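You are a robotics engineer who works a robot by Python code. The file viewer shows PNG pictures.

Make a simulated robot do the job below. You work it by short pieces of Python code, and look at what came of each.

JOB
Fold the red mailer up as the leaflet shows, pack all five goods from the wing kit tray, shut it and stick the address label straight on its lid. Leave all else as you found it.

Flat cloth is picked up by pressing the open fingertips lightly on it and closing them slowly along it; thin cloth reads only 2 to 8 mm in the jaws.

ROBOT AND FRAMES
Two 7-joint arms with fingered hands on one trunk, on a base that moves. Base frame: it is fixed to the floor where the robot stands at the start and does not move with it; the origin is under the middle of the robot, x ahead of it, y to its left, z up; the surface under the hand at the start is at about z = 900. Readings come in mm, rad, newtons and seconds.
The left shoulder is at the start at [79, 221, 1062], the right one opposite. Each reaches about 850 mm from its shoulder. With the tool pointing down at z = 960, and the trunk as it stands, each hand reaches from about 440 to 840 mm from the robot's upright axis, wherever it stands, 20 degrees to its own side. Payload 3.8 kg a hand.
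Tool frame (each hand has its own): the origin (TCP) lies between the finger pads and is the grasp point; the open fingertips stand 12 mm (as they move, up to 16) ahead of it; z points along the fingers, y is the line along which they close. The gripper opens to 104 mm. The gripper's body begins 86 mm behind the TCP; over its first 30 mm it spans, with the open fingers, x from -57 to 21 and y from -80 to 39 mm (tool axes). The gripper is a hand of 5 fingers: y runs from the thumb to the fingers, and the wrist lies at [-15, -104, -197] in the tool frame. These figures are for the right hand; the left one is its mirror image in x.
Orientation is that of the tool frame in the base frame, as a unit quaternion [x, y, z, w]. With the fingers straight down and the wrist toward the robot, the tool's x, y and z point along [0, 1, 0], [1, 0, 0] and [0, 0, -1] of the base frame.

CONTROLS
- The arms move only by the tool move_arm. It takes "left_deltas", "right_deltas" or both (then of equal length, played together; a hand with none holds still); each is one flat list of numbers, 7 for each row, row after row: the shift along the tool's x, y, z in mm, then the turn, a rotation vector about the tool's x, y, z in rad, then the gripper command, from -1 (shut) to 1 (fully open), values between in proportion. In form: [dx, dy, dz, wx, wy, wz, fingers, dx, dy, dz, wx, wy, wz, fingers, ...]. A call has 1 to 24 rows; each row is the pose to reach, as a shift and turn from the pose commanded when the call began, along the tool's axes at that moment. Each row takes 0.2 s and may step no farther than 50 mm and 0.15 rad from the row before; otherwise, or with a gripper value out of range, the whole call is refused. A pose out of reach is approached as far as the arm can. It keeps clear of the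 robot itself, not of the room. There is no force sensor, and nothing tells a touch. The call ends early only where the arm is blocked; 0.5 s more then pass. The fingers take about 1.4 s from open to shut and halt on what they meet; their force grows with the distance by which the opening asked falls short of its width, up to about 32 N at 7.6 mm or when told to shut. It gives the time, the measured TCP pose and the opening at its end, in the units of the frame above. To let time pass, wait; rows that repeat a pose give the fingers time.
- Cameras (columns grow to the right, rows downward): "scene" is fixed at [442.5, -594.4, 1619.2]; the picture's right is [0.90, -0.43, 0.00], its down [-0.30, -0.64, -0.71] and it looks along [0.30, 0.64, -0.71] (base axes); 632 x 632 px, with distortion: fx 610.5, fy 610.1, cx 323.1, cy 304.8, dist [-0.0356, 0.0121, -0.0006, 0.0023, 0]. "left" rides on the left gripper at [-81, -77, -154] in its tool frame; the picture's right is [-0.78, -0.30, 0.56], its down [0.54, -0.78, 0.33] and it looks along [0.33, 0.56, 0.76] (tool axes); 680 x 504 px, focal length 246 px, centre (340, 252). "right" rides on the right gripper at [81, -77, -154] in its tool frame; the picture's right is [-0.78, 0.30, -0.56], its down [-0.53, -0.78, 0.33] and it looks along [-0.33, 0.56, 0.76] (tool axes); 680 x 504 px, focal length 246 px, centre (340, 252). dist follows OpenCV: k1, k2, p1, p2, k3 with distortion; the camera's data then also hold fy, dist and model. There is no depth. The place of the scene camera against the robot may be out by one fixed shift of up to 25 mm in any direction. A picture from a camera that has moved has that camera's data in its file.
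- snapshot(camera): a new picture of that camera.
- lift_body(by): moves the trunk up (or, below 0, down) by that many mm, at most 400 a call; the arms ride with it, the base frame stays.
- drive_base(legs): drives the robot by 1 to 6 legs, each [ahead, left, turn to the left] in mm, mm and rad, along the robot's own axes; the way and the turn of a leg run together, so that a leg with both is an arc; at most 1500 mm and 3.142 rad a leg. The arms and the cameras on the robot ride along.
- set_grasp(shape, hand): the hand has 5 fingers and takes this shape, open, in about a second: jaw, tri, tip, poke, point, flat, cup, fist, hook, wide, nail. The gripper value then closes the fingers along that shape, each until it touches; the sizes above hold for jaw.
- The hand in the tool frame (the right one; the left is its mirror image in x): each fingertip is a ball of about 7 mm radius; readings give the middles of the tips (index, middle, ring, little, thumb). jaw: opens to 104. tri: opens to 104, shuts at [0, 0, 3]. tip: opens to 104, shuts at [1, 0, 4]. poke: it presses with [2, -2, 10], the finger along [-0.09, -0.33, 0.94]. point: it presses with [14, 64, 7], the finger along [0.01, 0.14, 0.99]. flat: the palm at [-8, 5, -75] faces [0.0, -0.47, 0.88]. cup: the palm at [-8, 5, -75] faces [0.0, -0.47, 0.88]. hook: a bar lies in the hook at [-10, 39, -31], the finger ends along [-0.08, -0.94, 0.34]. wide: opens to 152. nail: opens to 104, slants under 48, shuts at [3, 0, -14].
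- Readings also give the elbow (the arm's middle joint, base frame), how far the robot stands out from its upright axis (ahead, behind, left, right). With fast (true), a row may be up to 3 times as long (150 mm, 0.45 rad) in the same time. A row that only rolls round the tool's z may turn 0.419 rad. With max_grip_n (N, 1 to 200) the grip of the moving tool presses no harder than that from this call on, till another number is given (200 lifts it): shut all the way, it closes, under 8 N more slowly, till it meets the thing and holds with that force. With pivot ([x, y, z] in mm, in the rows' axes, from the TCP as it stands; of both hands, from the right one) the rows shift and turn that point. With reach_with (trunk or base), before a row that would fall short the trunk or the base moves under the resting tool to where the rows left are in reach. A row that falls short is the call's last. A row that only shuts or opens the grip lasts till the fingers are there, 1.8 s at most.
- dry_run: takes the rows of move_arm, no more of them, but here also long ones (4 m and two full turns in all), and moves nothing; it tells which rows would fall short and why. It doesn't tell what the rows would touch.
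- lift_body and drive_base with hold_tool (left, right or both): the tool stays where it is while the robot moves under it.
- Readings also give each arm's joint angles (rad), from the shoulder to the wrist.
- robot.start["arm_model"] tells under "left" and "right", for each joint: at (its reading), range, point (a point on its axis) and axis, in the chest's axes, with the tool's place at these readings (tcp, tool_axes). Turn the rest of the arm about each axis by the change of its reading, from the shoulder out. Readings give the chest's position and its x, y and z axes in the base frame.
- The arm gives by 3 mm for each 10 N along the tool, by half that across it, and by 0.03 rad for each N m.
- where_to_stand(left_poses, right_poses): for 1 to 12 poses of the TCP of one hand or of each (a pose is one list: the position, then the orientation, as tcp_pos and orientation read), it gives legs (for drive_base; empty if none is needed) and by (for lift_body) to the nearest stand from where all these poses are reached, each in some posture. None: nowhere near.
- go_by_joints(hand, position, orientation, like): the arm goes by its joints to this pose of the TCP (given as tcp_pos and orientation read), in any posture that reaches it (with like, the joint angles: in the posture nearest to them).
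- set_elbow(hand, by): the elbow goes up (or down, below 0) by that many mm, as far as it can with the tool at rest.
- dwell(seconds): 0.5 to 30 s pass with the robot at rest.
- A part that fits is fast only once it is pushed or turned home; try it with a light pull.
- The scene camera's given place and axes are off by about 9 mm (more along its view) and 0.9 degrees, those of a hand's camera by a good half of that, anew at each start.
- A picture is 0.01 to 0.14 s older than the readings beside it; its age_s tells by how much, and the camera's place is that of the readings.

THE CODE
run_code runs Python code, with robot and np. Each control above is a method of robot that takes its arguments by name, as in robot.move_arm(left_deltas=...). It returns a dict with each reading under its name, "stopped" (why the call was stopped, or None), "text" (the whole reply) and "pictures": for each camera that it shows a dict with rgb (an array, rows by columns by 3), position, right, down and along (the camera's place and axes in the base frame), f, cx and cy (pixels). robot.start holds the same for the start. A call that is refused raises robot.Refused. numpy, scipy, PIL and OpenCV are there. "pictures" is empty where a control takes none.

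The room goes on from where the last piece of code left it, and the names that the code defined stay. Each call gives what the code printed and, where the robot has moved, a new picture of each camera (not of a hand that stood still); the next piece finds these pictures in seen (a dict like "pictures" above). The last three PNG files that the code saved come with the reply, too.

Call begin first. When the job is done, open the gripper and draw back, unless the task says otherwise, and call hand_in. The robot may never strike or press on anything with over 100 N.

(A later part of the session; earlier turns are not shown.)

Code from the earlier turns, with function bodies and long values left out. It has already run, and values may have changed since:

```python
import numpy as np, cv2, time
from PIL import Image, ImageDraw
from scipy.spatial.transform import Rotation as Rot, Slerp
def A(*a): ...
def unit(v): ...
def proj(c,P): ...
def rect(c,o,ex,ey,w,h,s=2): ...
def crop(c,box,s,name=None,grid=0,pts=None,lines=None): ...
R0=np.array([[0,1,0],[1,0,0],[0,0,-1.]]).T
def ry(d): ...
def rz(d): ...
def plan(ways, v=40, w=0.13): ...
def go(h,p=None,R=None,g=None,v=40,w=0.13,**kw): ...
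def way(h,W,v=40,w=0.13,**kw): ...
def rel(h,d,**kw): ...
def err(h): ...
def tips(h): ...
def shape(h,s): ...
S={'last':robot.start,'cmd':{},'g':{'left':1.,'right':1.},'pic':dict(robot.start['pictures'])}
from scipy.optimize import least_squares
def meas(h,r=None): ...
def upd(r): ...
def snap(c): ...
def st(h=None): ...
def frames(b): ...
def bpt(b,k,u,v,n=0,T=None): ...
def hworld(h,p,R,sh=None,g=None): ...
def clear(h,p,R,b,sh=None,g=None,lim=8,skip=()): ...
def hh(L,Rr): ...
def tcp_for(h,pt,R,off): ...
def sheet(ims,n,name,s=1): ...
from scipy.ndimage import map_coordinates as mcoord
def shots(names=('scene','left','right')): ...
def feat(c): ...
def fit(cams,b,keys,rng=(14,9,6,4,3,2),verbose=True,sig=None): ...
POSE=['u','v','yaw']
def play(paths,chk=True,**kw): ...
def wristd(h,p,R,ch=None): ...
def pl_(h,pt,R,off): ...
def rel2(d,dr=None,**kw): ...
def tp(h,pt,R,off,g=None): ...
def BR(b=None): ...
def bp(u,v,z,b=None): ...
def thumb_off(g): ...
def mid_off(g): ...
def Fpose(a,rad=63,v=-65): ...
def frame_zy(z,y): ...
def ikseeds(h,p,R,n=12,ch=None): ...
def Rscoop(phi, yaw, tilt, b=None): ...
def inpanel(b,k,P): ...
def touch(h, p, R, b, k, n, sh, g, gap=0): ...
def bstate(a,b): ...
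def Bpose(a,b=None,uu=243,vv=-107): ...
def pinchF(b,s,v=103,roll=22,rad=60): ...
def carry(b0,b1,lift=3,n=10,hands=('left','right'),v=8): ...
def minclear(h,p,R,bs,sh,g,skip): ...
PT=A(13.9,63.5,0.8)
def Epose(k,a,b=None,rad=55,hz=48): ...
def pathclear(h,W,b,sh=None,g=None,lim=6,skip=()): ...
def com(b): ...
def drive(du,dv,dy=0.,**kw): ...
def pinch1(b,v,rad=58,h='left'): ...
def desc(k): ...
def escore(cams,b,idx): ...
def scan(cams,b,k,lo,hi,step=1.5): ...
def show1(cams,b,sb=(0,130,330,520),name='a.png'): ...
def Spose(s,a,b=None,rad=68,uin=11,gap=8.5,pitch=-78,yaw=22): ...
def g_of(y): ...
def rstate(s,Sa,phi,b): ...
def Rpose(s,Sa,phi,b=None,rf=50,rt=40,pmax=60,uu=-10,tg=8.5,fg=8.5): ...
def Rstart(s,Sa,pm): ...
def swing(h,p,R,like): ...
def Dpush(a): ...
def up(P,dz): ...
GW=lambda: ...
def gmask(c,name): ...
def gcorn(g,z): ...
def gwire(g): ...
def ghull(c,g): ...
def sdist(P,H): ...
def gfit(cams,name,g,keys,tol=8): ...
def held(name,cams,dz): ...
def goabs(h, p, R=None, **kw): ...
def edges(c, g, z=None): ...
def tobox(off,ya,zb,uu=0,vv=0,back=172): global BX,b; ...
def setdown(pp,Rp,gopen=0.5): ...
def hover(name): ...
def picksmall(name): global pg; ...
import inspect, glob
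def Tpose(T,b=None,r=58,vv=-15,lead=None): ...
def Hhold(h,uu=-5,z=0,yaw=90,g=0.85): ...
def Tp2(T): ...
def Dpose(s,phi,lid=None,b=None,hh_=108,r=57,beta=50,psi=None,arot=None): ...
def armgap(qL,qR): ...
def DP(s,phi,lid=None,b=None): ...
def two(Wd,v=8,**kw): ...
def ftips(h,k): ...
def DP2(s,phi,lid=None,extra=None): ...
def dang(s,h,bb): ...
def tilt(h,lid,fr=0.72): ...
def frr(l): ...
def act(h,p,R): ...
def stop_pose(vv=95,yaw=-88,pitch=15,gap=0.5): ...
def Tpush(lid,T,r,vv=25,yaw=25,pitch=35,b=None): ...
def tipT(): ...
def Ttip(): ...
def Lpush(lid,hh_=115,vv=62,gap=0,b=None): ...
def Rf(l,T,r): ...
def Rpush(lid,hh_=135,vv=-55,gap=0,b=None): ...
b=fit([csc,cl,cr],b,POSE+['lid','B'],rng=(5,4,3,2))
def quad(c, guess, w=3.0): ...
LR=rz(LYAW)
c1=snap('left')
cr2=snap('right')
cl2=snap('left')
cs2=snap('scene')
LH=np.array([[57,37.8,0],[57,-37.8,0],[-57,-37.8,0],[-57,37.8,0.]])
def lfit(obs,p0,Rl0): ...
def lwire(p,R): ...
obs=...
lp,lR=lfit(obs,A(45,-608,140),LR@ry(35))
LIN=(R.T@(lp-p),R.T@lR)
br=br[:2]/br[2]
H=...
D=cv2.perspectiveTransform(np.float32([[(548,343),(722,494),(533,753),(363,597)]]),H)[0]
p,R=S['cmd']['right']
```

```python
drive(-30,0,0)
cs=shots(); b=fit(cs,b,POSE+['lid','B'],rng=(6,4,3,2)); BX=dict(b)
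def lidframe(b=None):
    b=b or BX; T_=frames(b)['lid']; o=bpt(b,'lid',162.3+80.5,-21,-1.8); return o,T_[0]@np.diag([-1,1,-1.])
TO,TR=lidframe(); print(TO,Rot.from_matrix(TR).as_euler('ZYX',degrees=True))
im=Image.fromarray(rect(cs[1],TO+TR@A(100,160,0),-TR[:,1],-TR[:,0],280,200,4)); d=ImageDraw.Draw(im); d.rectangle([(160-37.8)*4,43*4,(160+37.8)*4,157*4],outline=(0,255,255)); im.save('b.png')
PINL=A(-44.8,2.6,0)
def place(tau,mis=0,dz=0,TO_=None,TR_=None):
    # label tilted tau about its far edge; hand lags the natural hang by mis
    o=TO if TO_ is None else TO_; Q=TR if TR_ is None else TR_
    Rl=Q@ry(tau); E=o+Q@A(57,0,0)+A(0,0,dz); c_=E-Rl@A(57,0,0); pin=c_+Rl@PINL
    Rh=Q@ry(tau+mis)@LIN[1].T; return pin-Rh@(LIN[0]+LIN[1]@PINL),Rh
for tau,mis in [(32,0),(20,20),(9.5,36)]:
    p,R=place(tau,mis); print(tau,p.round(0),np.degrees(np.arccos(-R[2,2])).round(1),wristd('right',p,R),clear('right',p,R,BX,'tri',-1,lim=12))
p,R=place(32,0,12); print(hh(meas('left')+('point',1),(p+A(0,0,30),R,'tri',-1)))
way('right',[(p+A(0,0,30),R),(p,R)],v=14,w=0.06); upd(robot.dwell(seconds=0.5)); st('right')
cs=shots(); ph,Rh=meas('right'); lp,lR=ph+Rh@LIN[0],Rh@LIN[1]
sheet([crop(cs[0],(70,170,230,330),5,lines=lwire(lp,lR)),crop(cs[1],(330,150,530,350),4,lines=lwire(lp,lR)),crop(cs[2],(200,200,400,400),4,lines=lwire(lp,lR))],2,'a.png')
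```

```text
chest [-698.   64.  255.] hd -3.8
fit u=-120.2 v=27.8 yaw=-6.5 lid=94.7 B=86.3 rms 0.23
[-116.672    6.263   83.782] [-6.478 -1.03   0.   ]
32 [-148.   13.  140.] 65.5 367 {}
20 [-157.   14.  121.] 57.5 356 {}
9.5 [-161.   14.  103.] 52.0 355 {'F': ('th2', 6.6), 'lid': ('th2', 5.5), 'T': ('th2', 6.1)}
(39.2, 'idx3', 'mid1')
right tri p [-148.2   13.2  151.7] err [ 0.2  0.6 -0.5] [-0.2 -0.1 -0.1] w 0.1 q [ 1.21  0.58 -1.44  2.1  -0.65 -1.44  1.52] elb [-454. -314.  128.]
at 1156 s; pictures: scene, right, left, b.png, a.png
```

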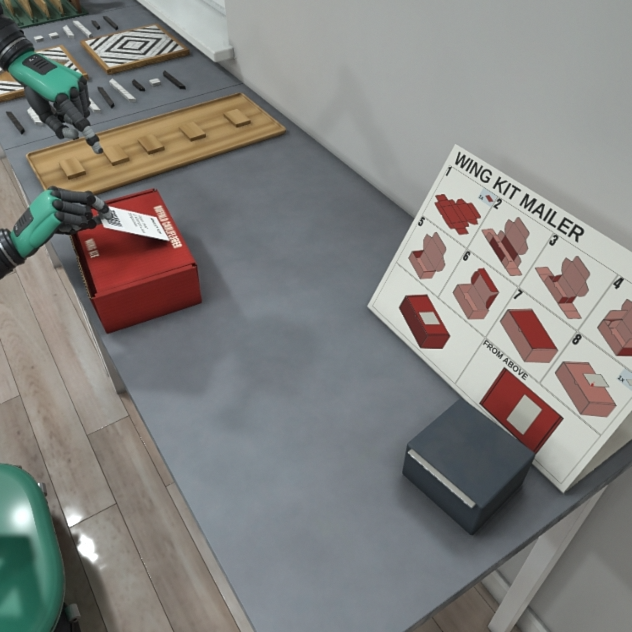

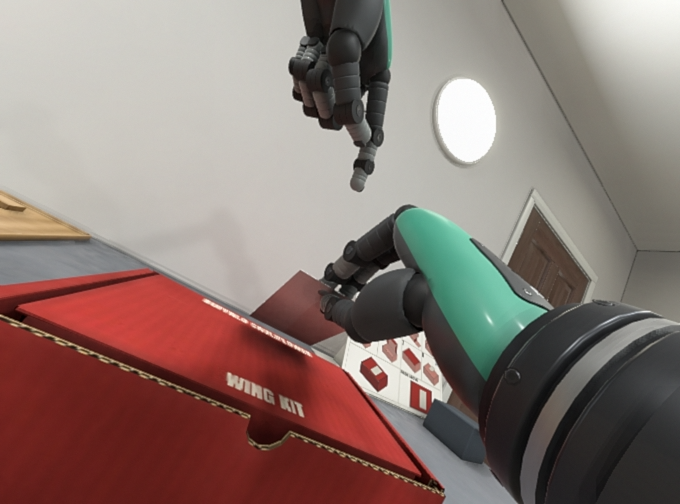

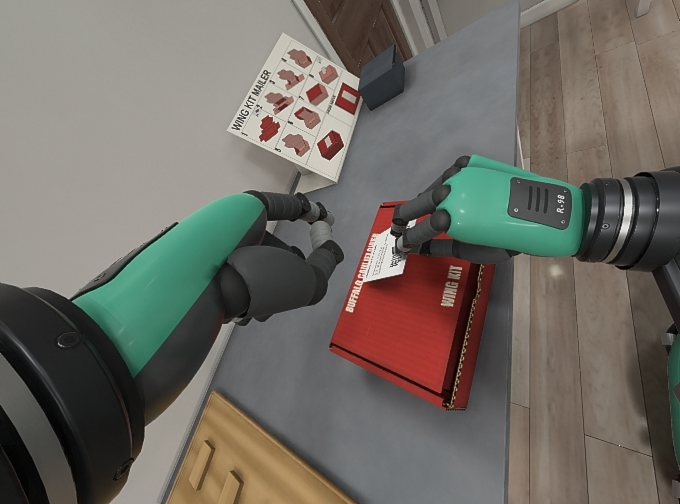

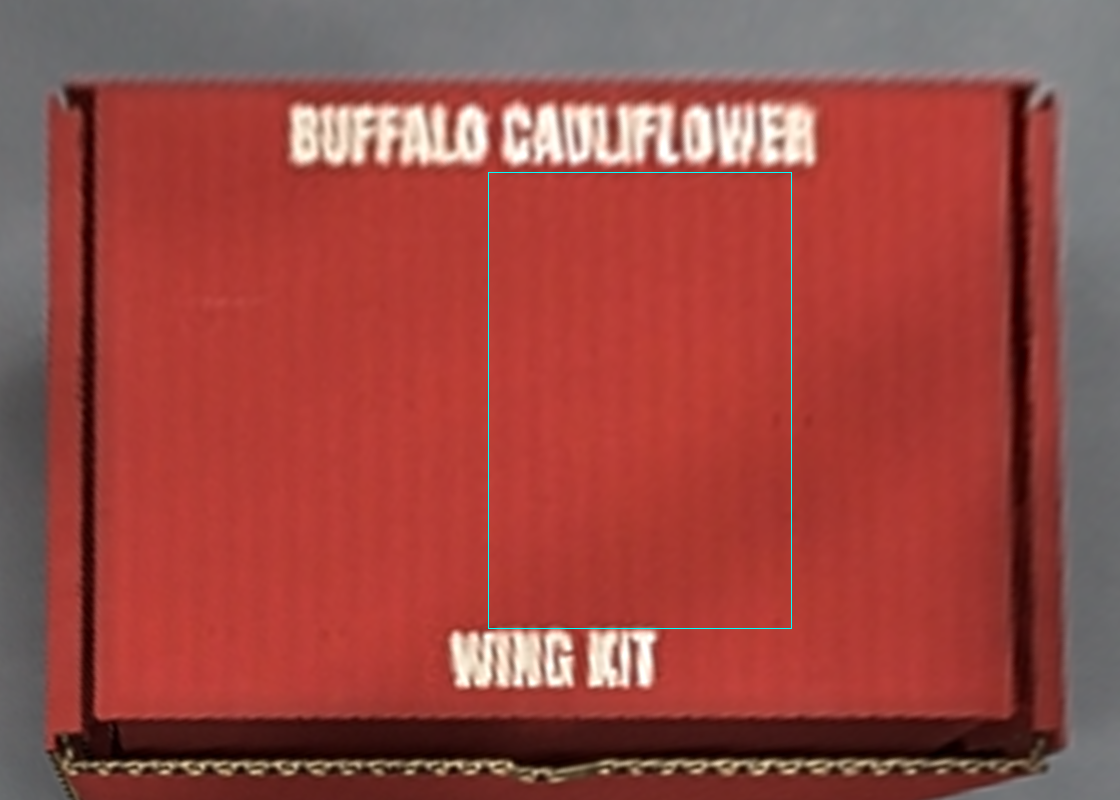

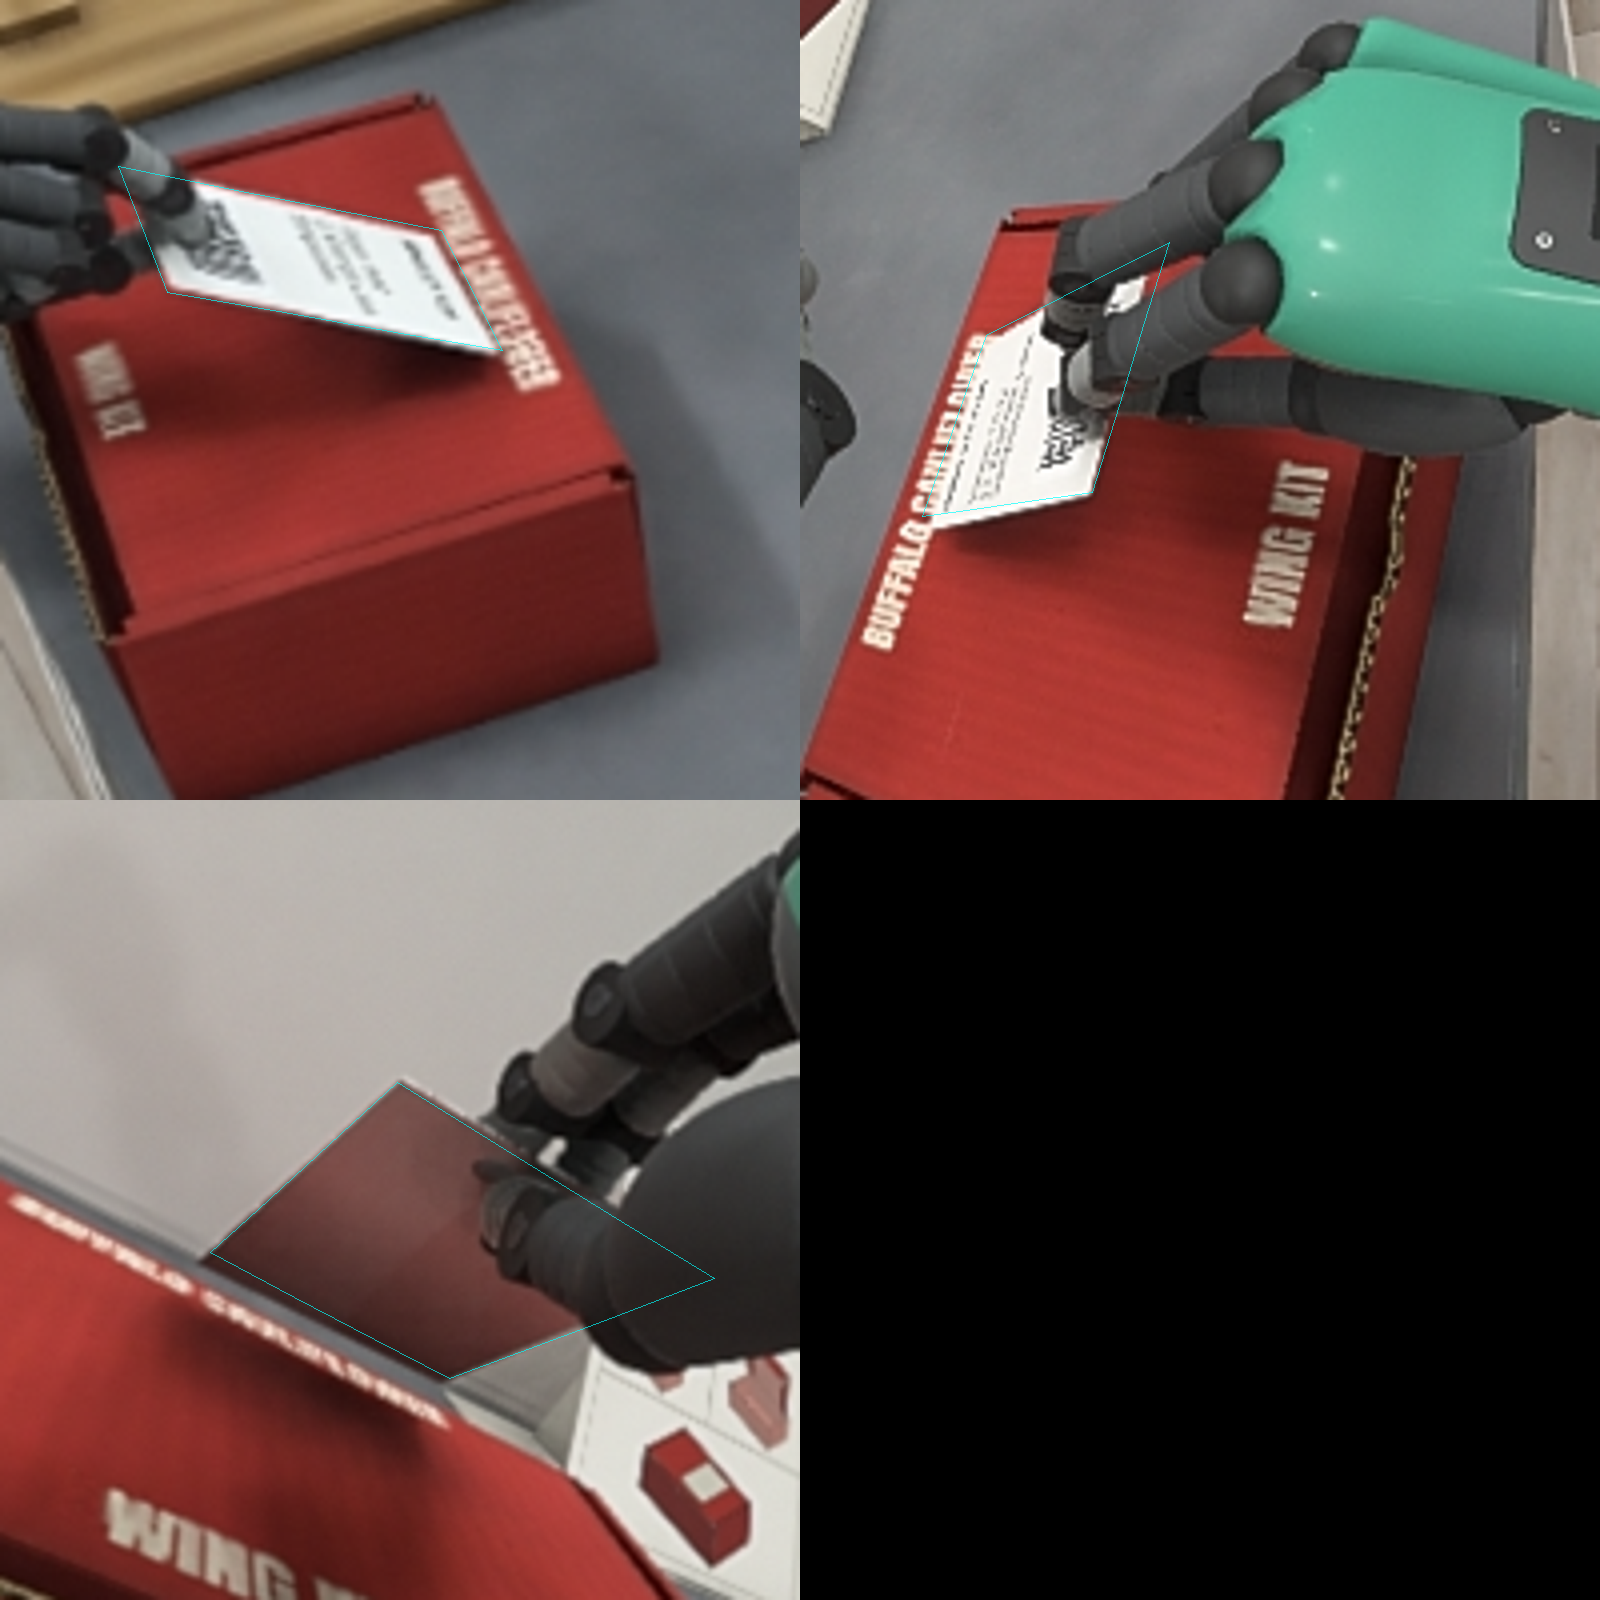

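```python
def occl(c,P):
    o=np.array(c['position']); out=np.zeros(len(P),bool)
    for h in ['left','right']:
        C,r,nm=hworld(h,*meas(h)); k=nm!='cam'; C=C[k]; r=r[k]
        d=P-o; L=np.linalg.norm(d,axis=1); d=d/L[:,None]; t=d@(C-o).T; dist=np.sqrt(np.maximum(((C-o)**2).sum(1)-t**2,0))
        out|=((dist<r+2.5)&(t>20)&(t<L[:,None]+3)).any(1)
    return out
def ledge(cams,p,R,dof=(0,1,2,3,4,5),rng=(5,3,2,1.5)):
    ts=np.linspace(0.04,0.96,22); E=np.concatenate([LH[i]+ts[:,None]*(LH[(i+1)%4]-LH[i]) for i in range(4)]); Dd=np.concatenate([np.tile(unit(LH[(i+1)%4]-LH[i]),(22,1)) for i in range(4)])
    for w in rng:
        obs=[]
        for c in cams:
            P=p+E@R.T; q=proj(c,P); t=proj(c,P+Dd@R.T)-q; n=np.c_[-t[:,1],t[:,0]]; n/=np.linalg.norm(n,axis=1,keepdims=True); n*=np.sign(((q-proj(c,p))*n).sum(1))[:,None]
            above=(np.array(c['position'])-p)@R[:,2]>0; img=c['rgb'][...,2].astype(float) if above else c['rgb'][...,1].astype(float)
            ss=np.arange(-w-.75,w+.76,0.125); X=q[:,None]+ss[None,:,None]*n[:,None]; v=mcoord(img,[X[...,1],X[...,0]],order=1,mode='nearest')
            g=v[:,:-12]-v[:,12:]; g=g if above else np.abs(g); s=ss[6:-6]; j=g.argmax(1); m=g.max(1)
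            wg=np.maximum(g-0.7*m[:,None],0)*(np.abs(s-s[j][:,None])<1.2); off=(wg*s).sum(1)/(wg.sum(1)+1e-9)
            ok=~occl(c,P)&(m>(45 if above else 14))&np.isfinite(q).all(1); obs.append((c,E[ok],(q+off[:,None]*n)[ok],n[ok]))
        def mk(x):
            y=np.zeros(6); y[list(dof)]=x; return p+R@y[:3],R@cv2.Rodrigues(y[3:]/50)[0]
        def f(x):
            pp,RR=mk(x); return np.concatenate([((proj(c,pp+e@RR.T)-q)*n).sum(1) for c,e,q,n in obs if len(e)]+[0.1*x])
        s=least_squares(f,np.zeros(len(dof)),loss='cauchy',f_scale=0.5); p,R=mk(s.x)
    e=Rot.from_matrix(TR.T@R).as_euler('ZYX',degrees=True)
    print('n',[len(o[1]) for o in obs],'med %.2f'%np.median(np.abs(s.fun)),'yaw/tilt/roll vs lid',e.round(1),'far corners',((p+LH[:2]@R.T-TO)@TR).round(1).tolist()); return p,R
def lshow(cs,lp,lR,name='a.png'):
    ims=[]
    for c in cs:
        q=proj(c,lp).round().astype(int); hw=60 if c['name']=='scene' else 85; ims.append(crop(c,(q[0]-hw,q[1]-hw,q[0]+hw,q[1]+hw),600/(2*hw),lines=lwire(lp,lR)))
    sheet(ims,3,name)
obs=[(cs[0],1,(168.7,240.7)),(cs[0],2,(102.5,227.9)),(cs[0],0,(156.5,215.9)),(cs[1],0,(360.75,282.5)),(cs[1],3,(402.75,273)),(cs[1],1,(377.5,234.5)),(cs[2],3,(299.5,269.25)),(cs[2],0,(249.5,314.5)),(cs[2],1,(310.25,346.5))]
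lp,lR=lfit(obs,lp,lR); lp,lR=ledge(cs,lp,lR,rng=(2,1.5))
b2=fit(cs,b,POSE+['lid','B'],rng=(4,3,2))
TO=TO+TR@A(0.8,0,0)
LIN=(Rh.T@(lp-ph),Rh.T@lR); print(LIN[0].round(1),LIN[1].round(3)); tl=((tips('right')[[0,1,4]]-lp)@lR); print(tl.round(1)); PINL=(tl[2]+(tl[0]+tl[1])/2)/2*A(1,1,0)
lshow(cs,lp,lR)
```

```text
res 2.05 yaw/pitch/roll [-5.9 32.4  0.5] centre [-109.6    7.   124.8]
n [66, 40, 64] med 0.22 yaw/tilt/roll vs lid [ 1.1 34.3 -1.2] far corners [[53.8, 40.3, 8.4], [56.1, -35.3, 9.7]]
fit u=-120.2 v=27.4 yaw=-6.6 lid=94.5 B=86.4 rms 0.23
[-4.1 -8.1 46.6] [[-0.034  0.999 -0.007]
 [-0.153  0.001  0.988]
 [ 0.988  0.035  0.153]]
[[-44.2  11.4   6.3]
 [-44.2  -7.1   5.4]
 [-44.4   2.3  -5.8]]
at 1156 s; pictures: a.png
```

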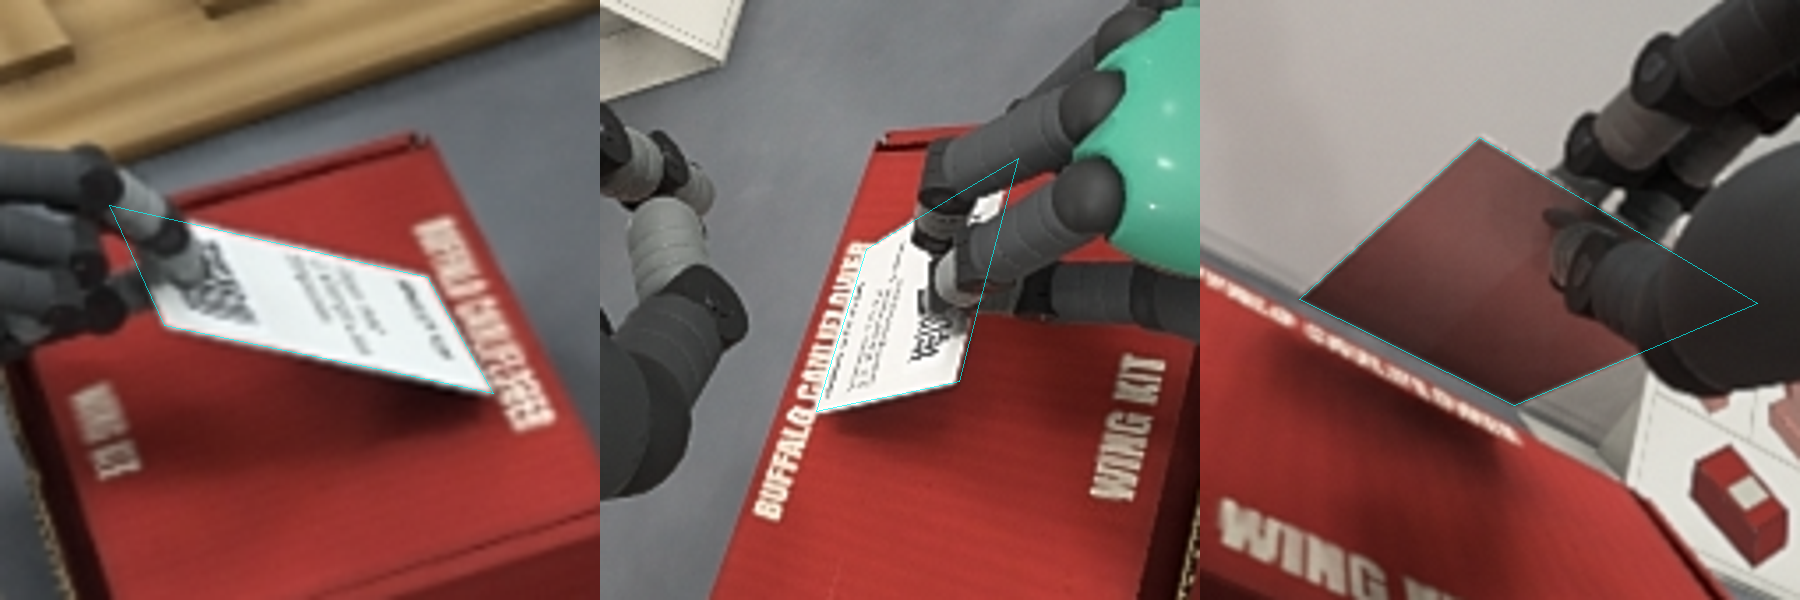

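```python
go('right',*place(33,0,7),v=4); go('right',*place(33,0,3.5),v=3); upd(robot.dwell(seconds=0.5)); st('right')
cs=shots(); ph,Rh=meas('right'); lp,lR=ledge(cs,ph+Rh@LIN[0],Rh@LIN[1],rng=(3,2,1.5)); b2=fit(cs,b,POSE+['lid','B'],rng=(4,3,2)); lshow(cs,lp,lR)
```

```text
right tri p [-145.8   11.7  143.4] err [ 0.7 -0.4 -0.9] [-0.3  0.1  0.1] w 0.1 q [ 1.18  0.56 -1.46  2.06 -0.71 -1.47  1.54] elb [-451. -303.  120.]
Traceback (most recent call last):
  File "code210", line 2, in <module>
    cs=shots(); ph,Rh=meas('right'); lp,lR=ledge(cs,ph+Rh@LIN[0],Rh@LIN[1],rng=(3,2,1.5)); b2=fit(cs,b,POSE+['lid','B'],rng=(4,3,2)); lshow(cs,lp,lR)
TypeError: occl() missing 2 required positional arguments: 'c' and 'P'
at 1158 s; pictures: scene, right
```

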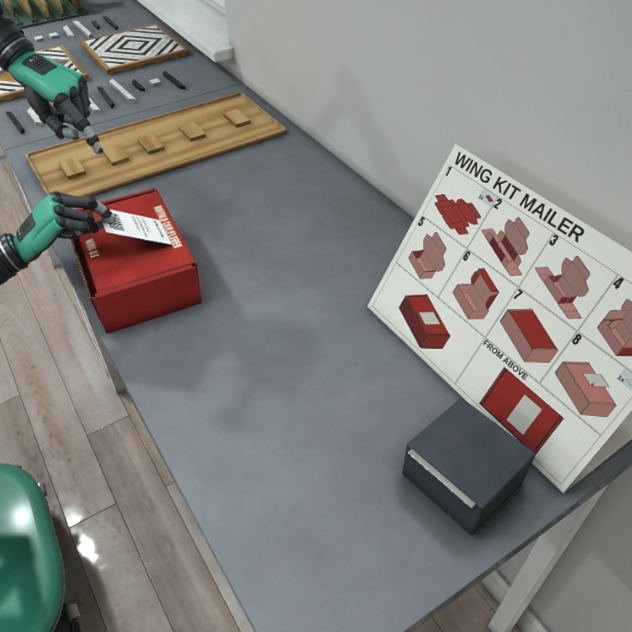

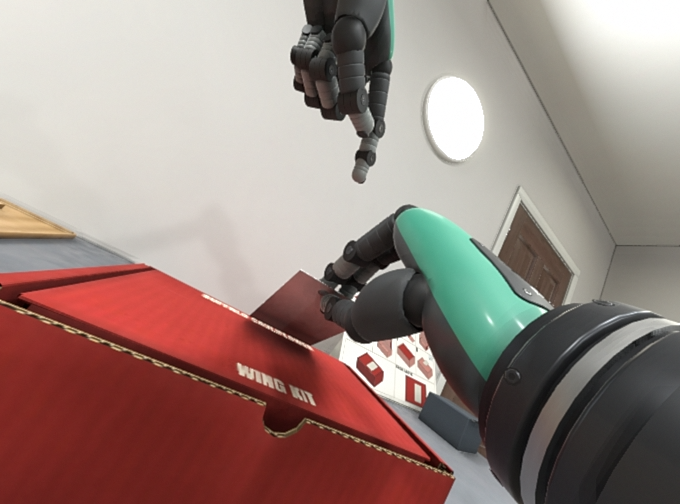

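```python
hidden=occl
import ast
for f in sorted(glob.glob('lib*.py')):
    for n in ast.parse(open(f).read()).body:
        if isinstance(n,ast.FunctionDef) and n.name=='occl':
            print(f); exec(compile(ast.Module([n],[]),f,'exec'),globals())
occl_box=occl
def occl(*a): return hidden(*a) if len(a)==2 else occl_box(*a)
print(occl_box is hidden)
cs=shots(); ph,Rh=meas('right'); lp,lR=ledge(cs,ph+Rh@LIN[0],Rh@LIN[1],rng=(3,2,1.5)); b2=fit(cs,b,POSE+['lid','B'],rng=(4,3,2)); lshow(cs,lp,lR)
```

```text
lib6.py
False
n [65, 46, 65] med 0.19 yaw/tilt/roll vs lid [-0.2 33.1 -0.3] far corners [[57.2, 37.7, 1.7], [57.2, -37.9, 2.1]]
fit u=-120.2 v=27.6 yaw=-6.7 lid=94.8 B=86.3 rms 0.23
at 1158 s; pictures: a.png
```

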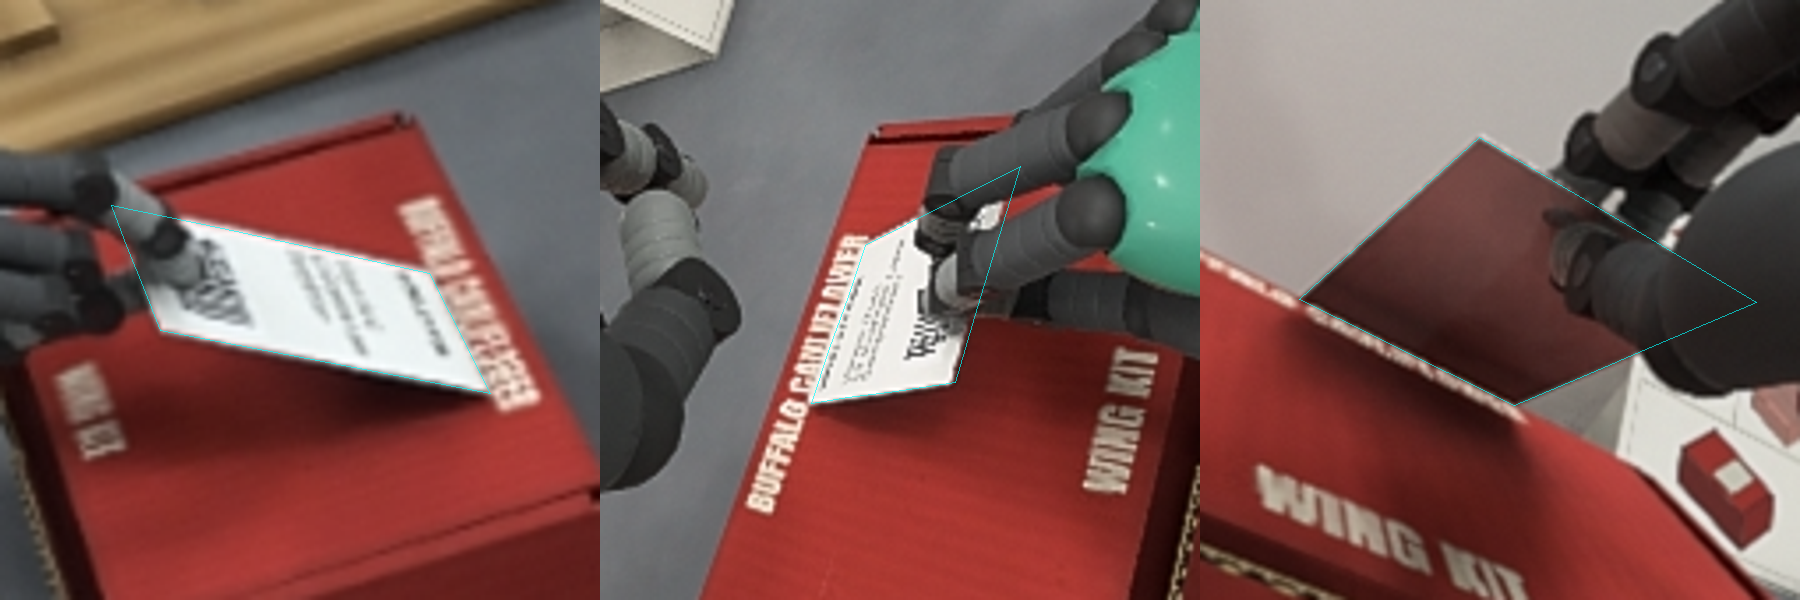

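```python
way('right',[place(t,m,1.5) for t,m in [(33,0),(30,4),(26,10),(22,16),(19,20)]],v=3,w=0.04); upd(robot.dwell(seconds=0.3)); st('right')
def lguess(tau): Rl=TR@ry(tau); return TO+TR@A(57,0,0)-Rl@A(57,0,0),Rl
cs=shots(); lp,lR=ledge(cs,*lguess(19)); print(((tips('right')[[0,1,4]]-lp)@lR).round(1)); lshow(cs,lp,lR)
```

```text
Traceback (most recent call last):
  File "code212", line 1, in <module>
    way('right',[place(t,m,1.5) for t,m in [(33,0),(30,4),(26,10),(22,16),(19,20)]],v=3,w=0.04); upd(robot.dwell(seconds=0.3)); st('right')
                                                                                                     ~~~~~~~~~~~^^^^^^^^^^^^^
Refused: 0.3 is not a number from 0.5 to 30
at 1161 s; pictures: scene, right
```

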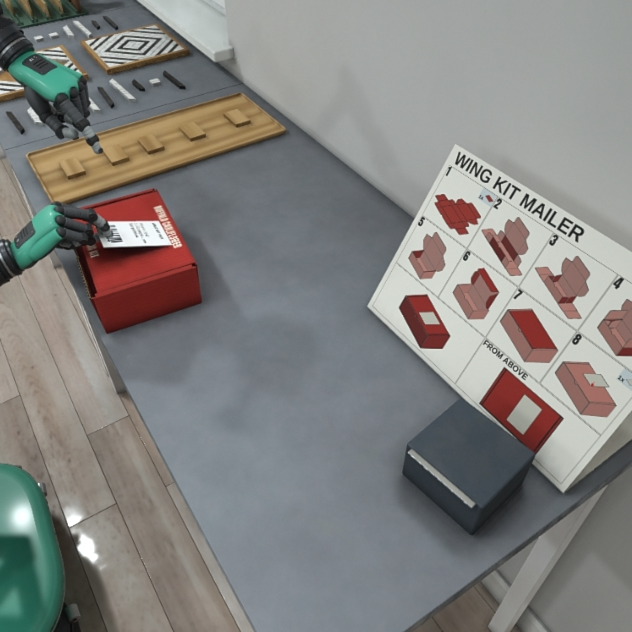

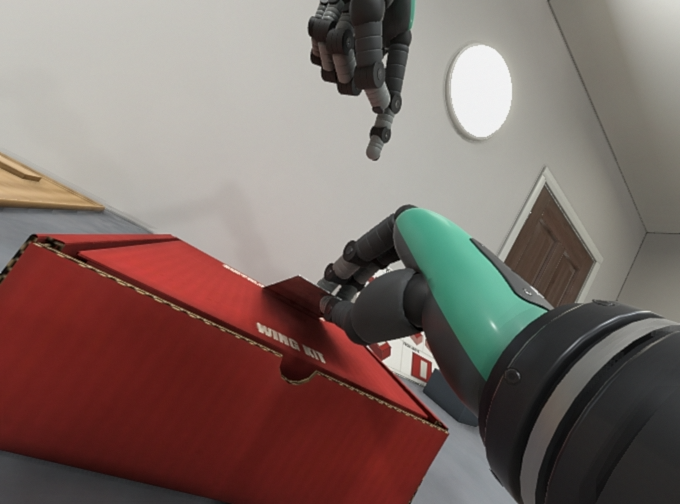

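```python
st('right')
def lguess(tau): Rl=TR@ry(tau); return TO+TR@A(57,0,0)-Rl@A(57,0,0),Rl
cs=shots(); lp,lR=ledge(cs,*lguess(19)); print(((tips('right')[[0,1,4]]-lp)@lR).round(1)); lshow(cs,lp,lR)
for tau,mis in [(12,31),(10,34),(9,37),(8.5,40)]:
    p,R=place(tau,mis,0); print(tau,mis,np.degrees(np.arccos(-R[2,2])).round(1),clear('right',p,R,BX,'tri',-1,lim=12))
```

```text
right tri p [-156.5   12.5  121.6] err [ 0.1 -0.8  1.4] [-0.1 -0.2 -0. ] w 0.1 q [ 1.16  0.56 -1.45  2.09 -0.62 -1.5   1.53] elb [-454. -305.  118.]
n [68, 60, 33] med 0.26 yaw/tilt/roll vs lid [ 1.1 19.7 -0.8] far corners [[56.0, 39.8, -1.8], [57.8, -35.8, -0.8]]
[[-44.1  10.7   7.4]
 [-43.3  -7.9   6.3]
 [-48.1   1.5  -3.8]]
12 31 56.9 {'F': ('th2', 6.7), 'lid': ('th2', 6.6), 'T': ('th2', 7.7)}
10 34 55.9 {'F': ('th2', 4.2), 'lid': ('th2', 3.7), 'T': ('th2', 4.7)}
9 37 53.9 {'F': ('th2', 4.2), 'lid': ('th2', 3.0), 'T': ('th2', 3.9)}
8.5 40 51.4 {'F': ('th2', 5.1), 'lid': ('th2', 3.5), 'T': ('th2', 4.3)}
at 1161 s; pictures: a.png
```

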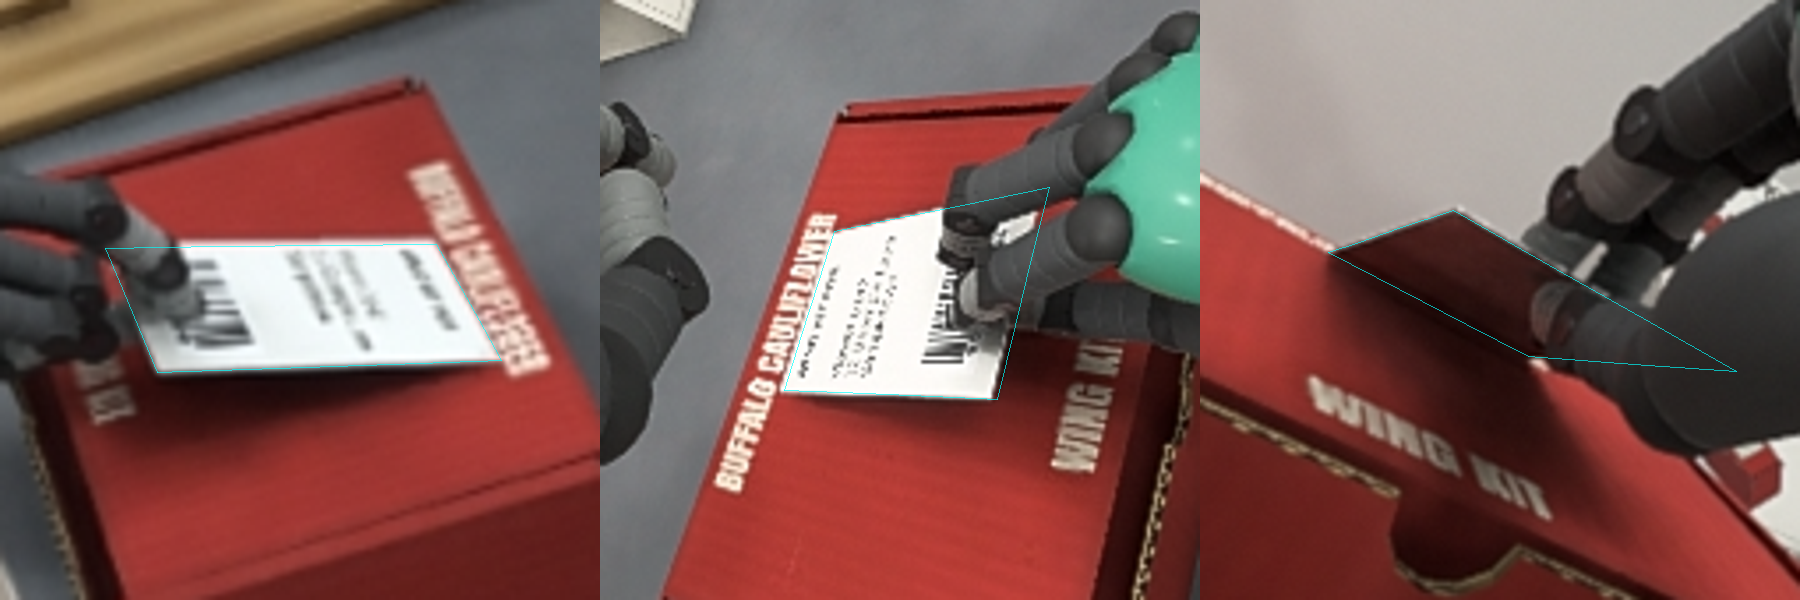

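```python
def placec(t,m,dz,cy):
    p,R=place(t,m,dz); Q=rz(cy); return p,Q@R
way('right',[placec(t,m,0.5,c_) for t,m,c_ in [(16,25,-0.6),(13,30,-1.2),(11,33,-1.5),(9.5,36,-1.7)]],v=2.5,w=0.04); upd(robot.dwell(seconds=0.5)); st('right')
cs=shots(); lp,lR=ledge(cs,*lguess(10)); print(((tips('right')[[0,1,4]]-lp)@lR).round(1)); lshow(cs,lp,lR)
b2=fit(cs,b,POSE+['lid','B'],rng=(4,3,2))
```

```text
right tri p [-161.    13.8  104.8] err [-0.9  0.1  1.8] [-0.  -0.6 -0.3] w 0.1 q [ 1.14  0.53 -1.42  2.09 -0.53 -1.54  1.48] elb [-455. -297.  110.]
n [69, 60, 40] med 0.34 yaw/tilt/roll vs lid [0.6 9.2 0.2] far corners [[56.8, 40.1, -0.4], [57.6, -35.5, -0.6]]
[[-43.6   9.4   6.8]
 [-42.6  -8.9   6.9]
 [-50.    0.9  -5.1]]
fit u=-120.3 v=27.7 yaw=-6.6 lid=94.8 B=86.2 rms 0.22
at 1164 s; pictures: scene, right, a.png
```

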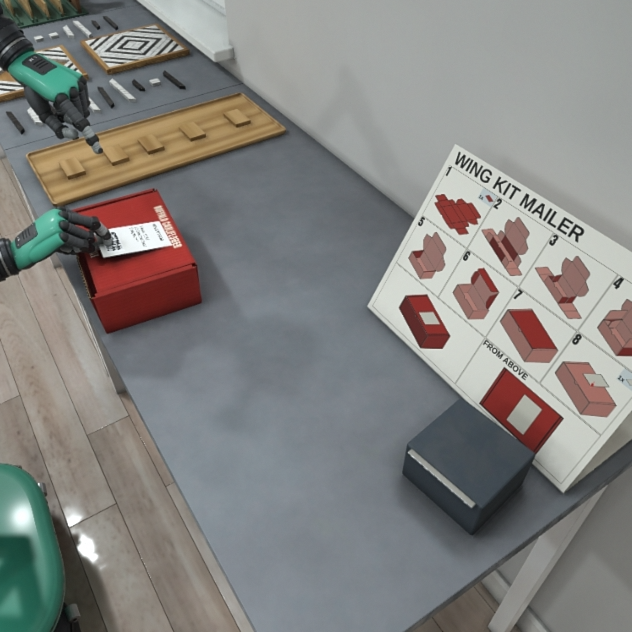

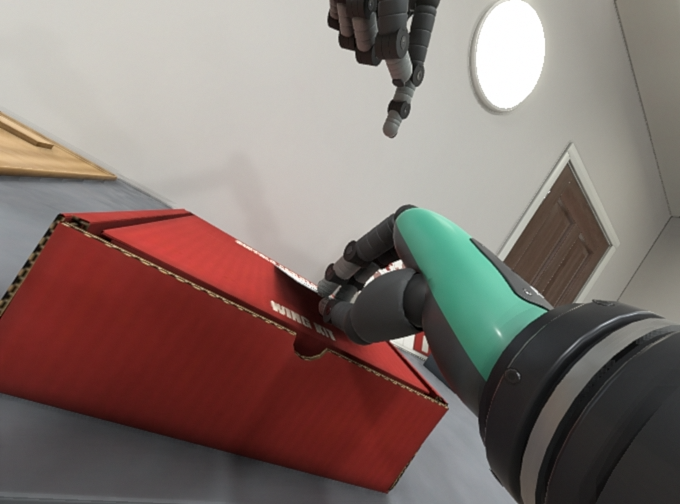

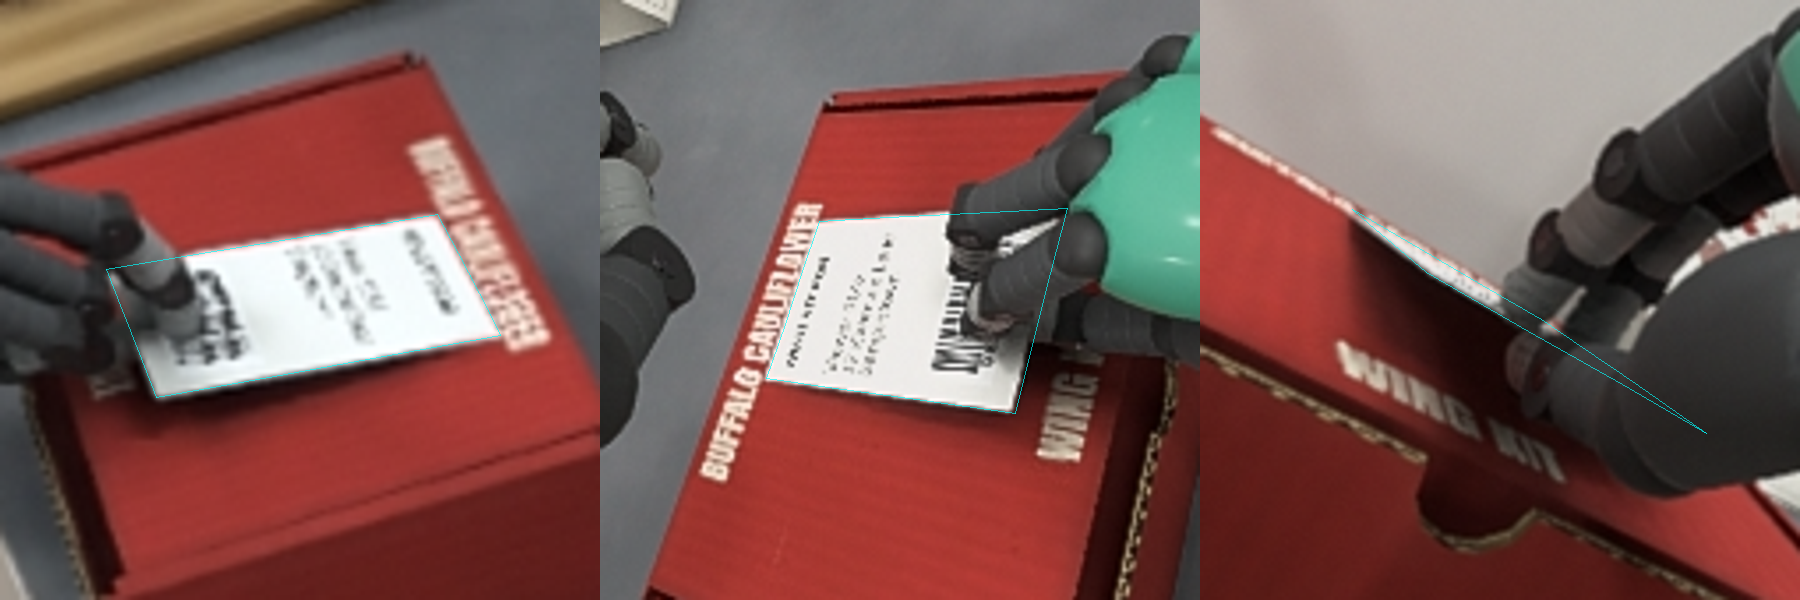

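```python
rel('right',TR@A(0,1,0),v=2)
Rl=BR()@rz(-70)@ry(-10)@R0; pt=lp+lR@A(46,0,7.2); pl=tcp_for('left',pt,Rl,PT)
Wl=[(pl+A(0,20,110),Rl),(pl+A(0,0,20),Rl)]
print([hh((p,R,'point',1),meas('right')+('tri',-1)) for p,R,g in plan({'left':Wl+[(pl,Rl)]},30,0.1)['left']],wristd('left',pl,Rl))
way('left',Wl,v=18); go('left',pl+A(0,0,4),v=4); upd(robot.dwell(seconds=0.5)); st('left')
cs=shots(); lp,lR=ledge(cs,lp,lR,rng=(3,2,1.5)); print(((tips('left')[0]-lp)@lR).round(1)); lshow(cs,lp,lR)
```

```text
[(91.3, 'idx3', 'mid1'), (89.9, 'idx3', 'mid1'), (91.6, 'idx3', 'mid1'), (96.3, 'idx3', 'mid1'), (86.5, 'idx3', 'mid2'), (77.5, 'idx3', 'mid2'), (71.5, 'idx3', 'mid2'), (62.7, 'th3', 'idx3'), (58.0, 'th3', 'idx3')] 562
left point p [-69.2  66.3  88.1] err [ 0.5 -0.9  1.3] [-0.4 -0.3  0.1] w 0.0 q [ 1.39  0.4  -0.91  1.09  1.6  -1.26 -0.76] elb [-371.  355.  180.]
n [59, 45, 37] med 0.31 yaw/tilt/roll vs lid [ 0.  10.2 -1.1] far corners [[57.0, 39.5, -2.2], [57.2, -36.1, -0.8]]
[45.   0.1 14.5]
at 1169 s; pictures: scene, left, a.png
```

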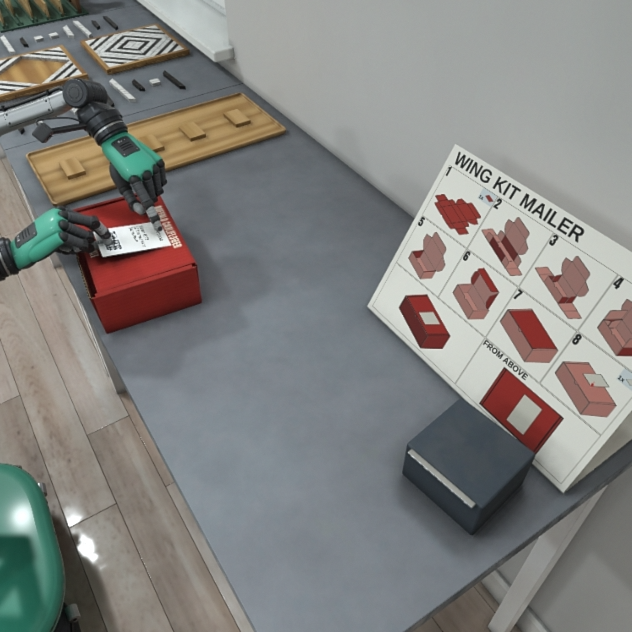

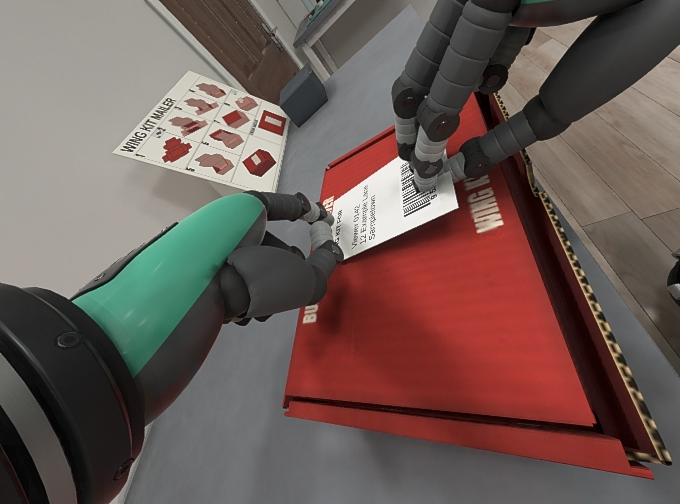

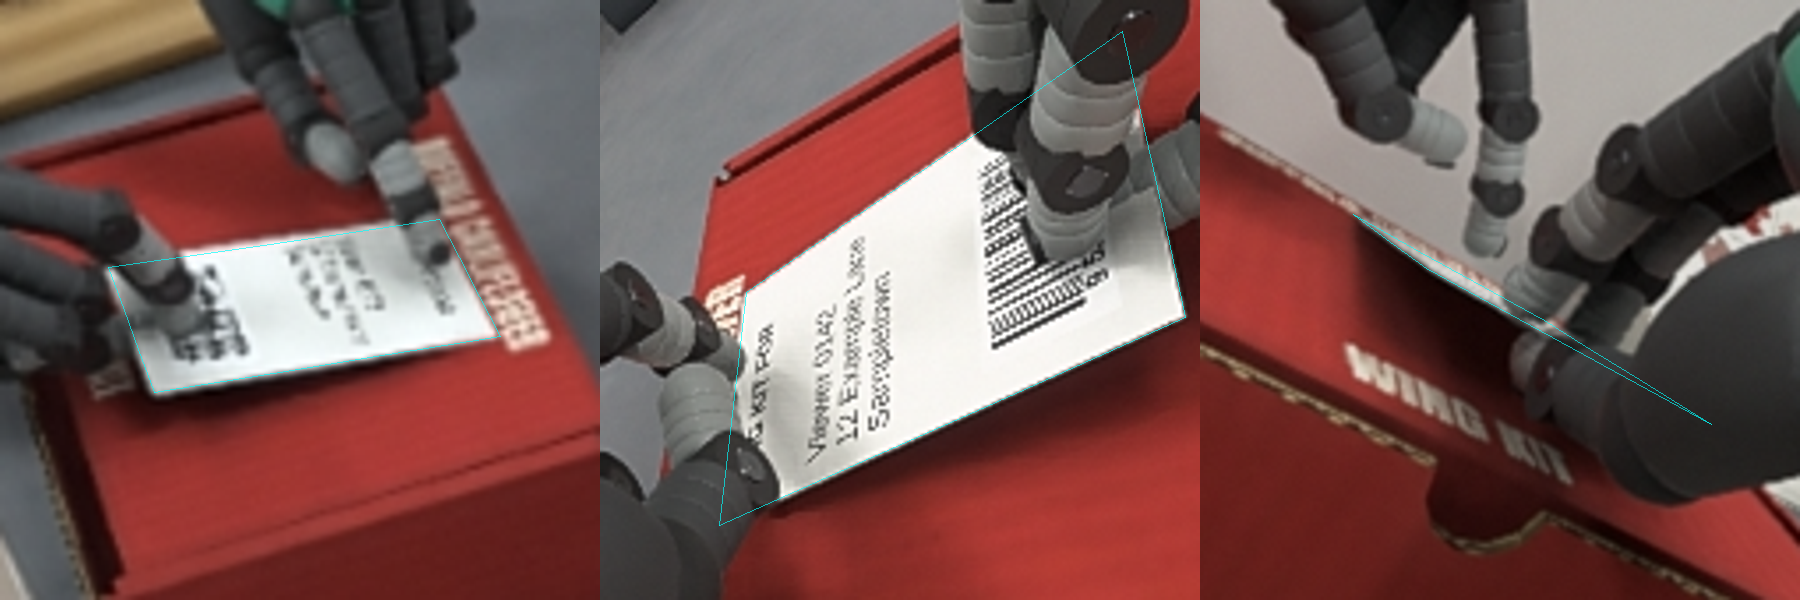

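```python
rel('left',TR@A(1.5,0,-3.5),v=2); ims=[]
for i in range(4):
    c=snap('right'); ims.append(crop(c,(280,230,340,300),7)); print(S['cmd']['left'][0].round(1),err('left')[0],S['last']['left_fingertips'][0],((tips('left')[0]-TO)@TR).round(1))
    if i<3: rel('left',(0,0,-1.5),v=1.5)
sheet(ims,4,'a.png')
```

```text
[-68.2  67.   83.3] [0.9 1.4 1.8] [-14.0, 62.9, -0.1] [49.5  4.4 11.8]
[-68.2  67.   81.8] [1.1 0.6 0.1] [-14.0, 62.9, -0.1] [49.7  3.7  8.6]
[-68.2  67.   80.3] [-1.5 -0.5 -0. ] [-14.0, 62.9, -0.1] [47.3  2.3  7.1]
[-68.2  67.   78.8] [-0.   0.1  1. ] [-14.0, 62.9, -0.1] [48.7  3.   6.7]
at 1171 s; pictures: scene, left, a.png
```

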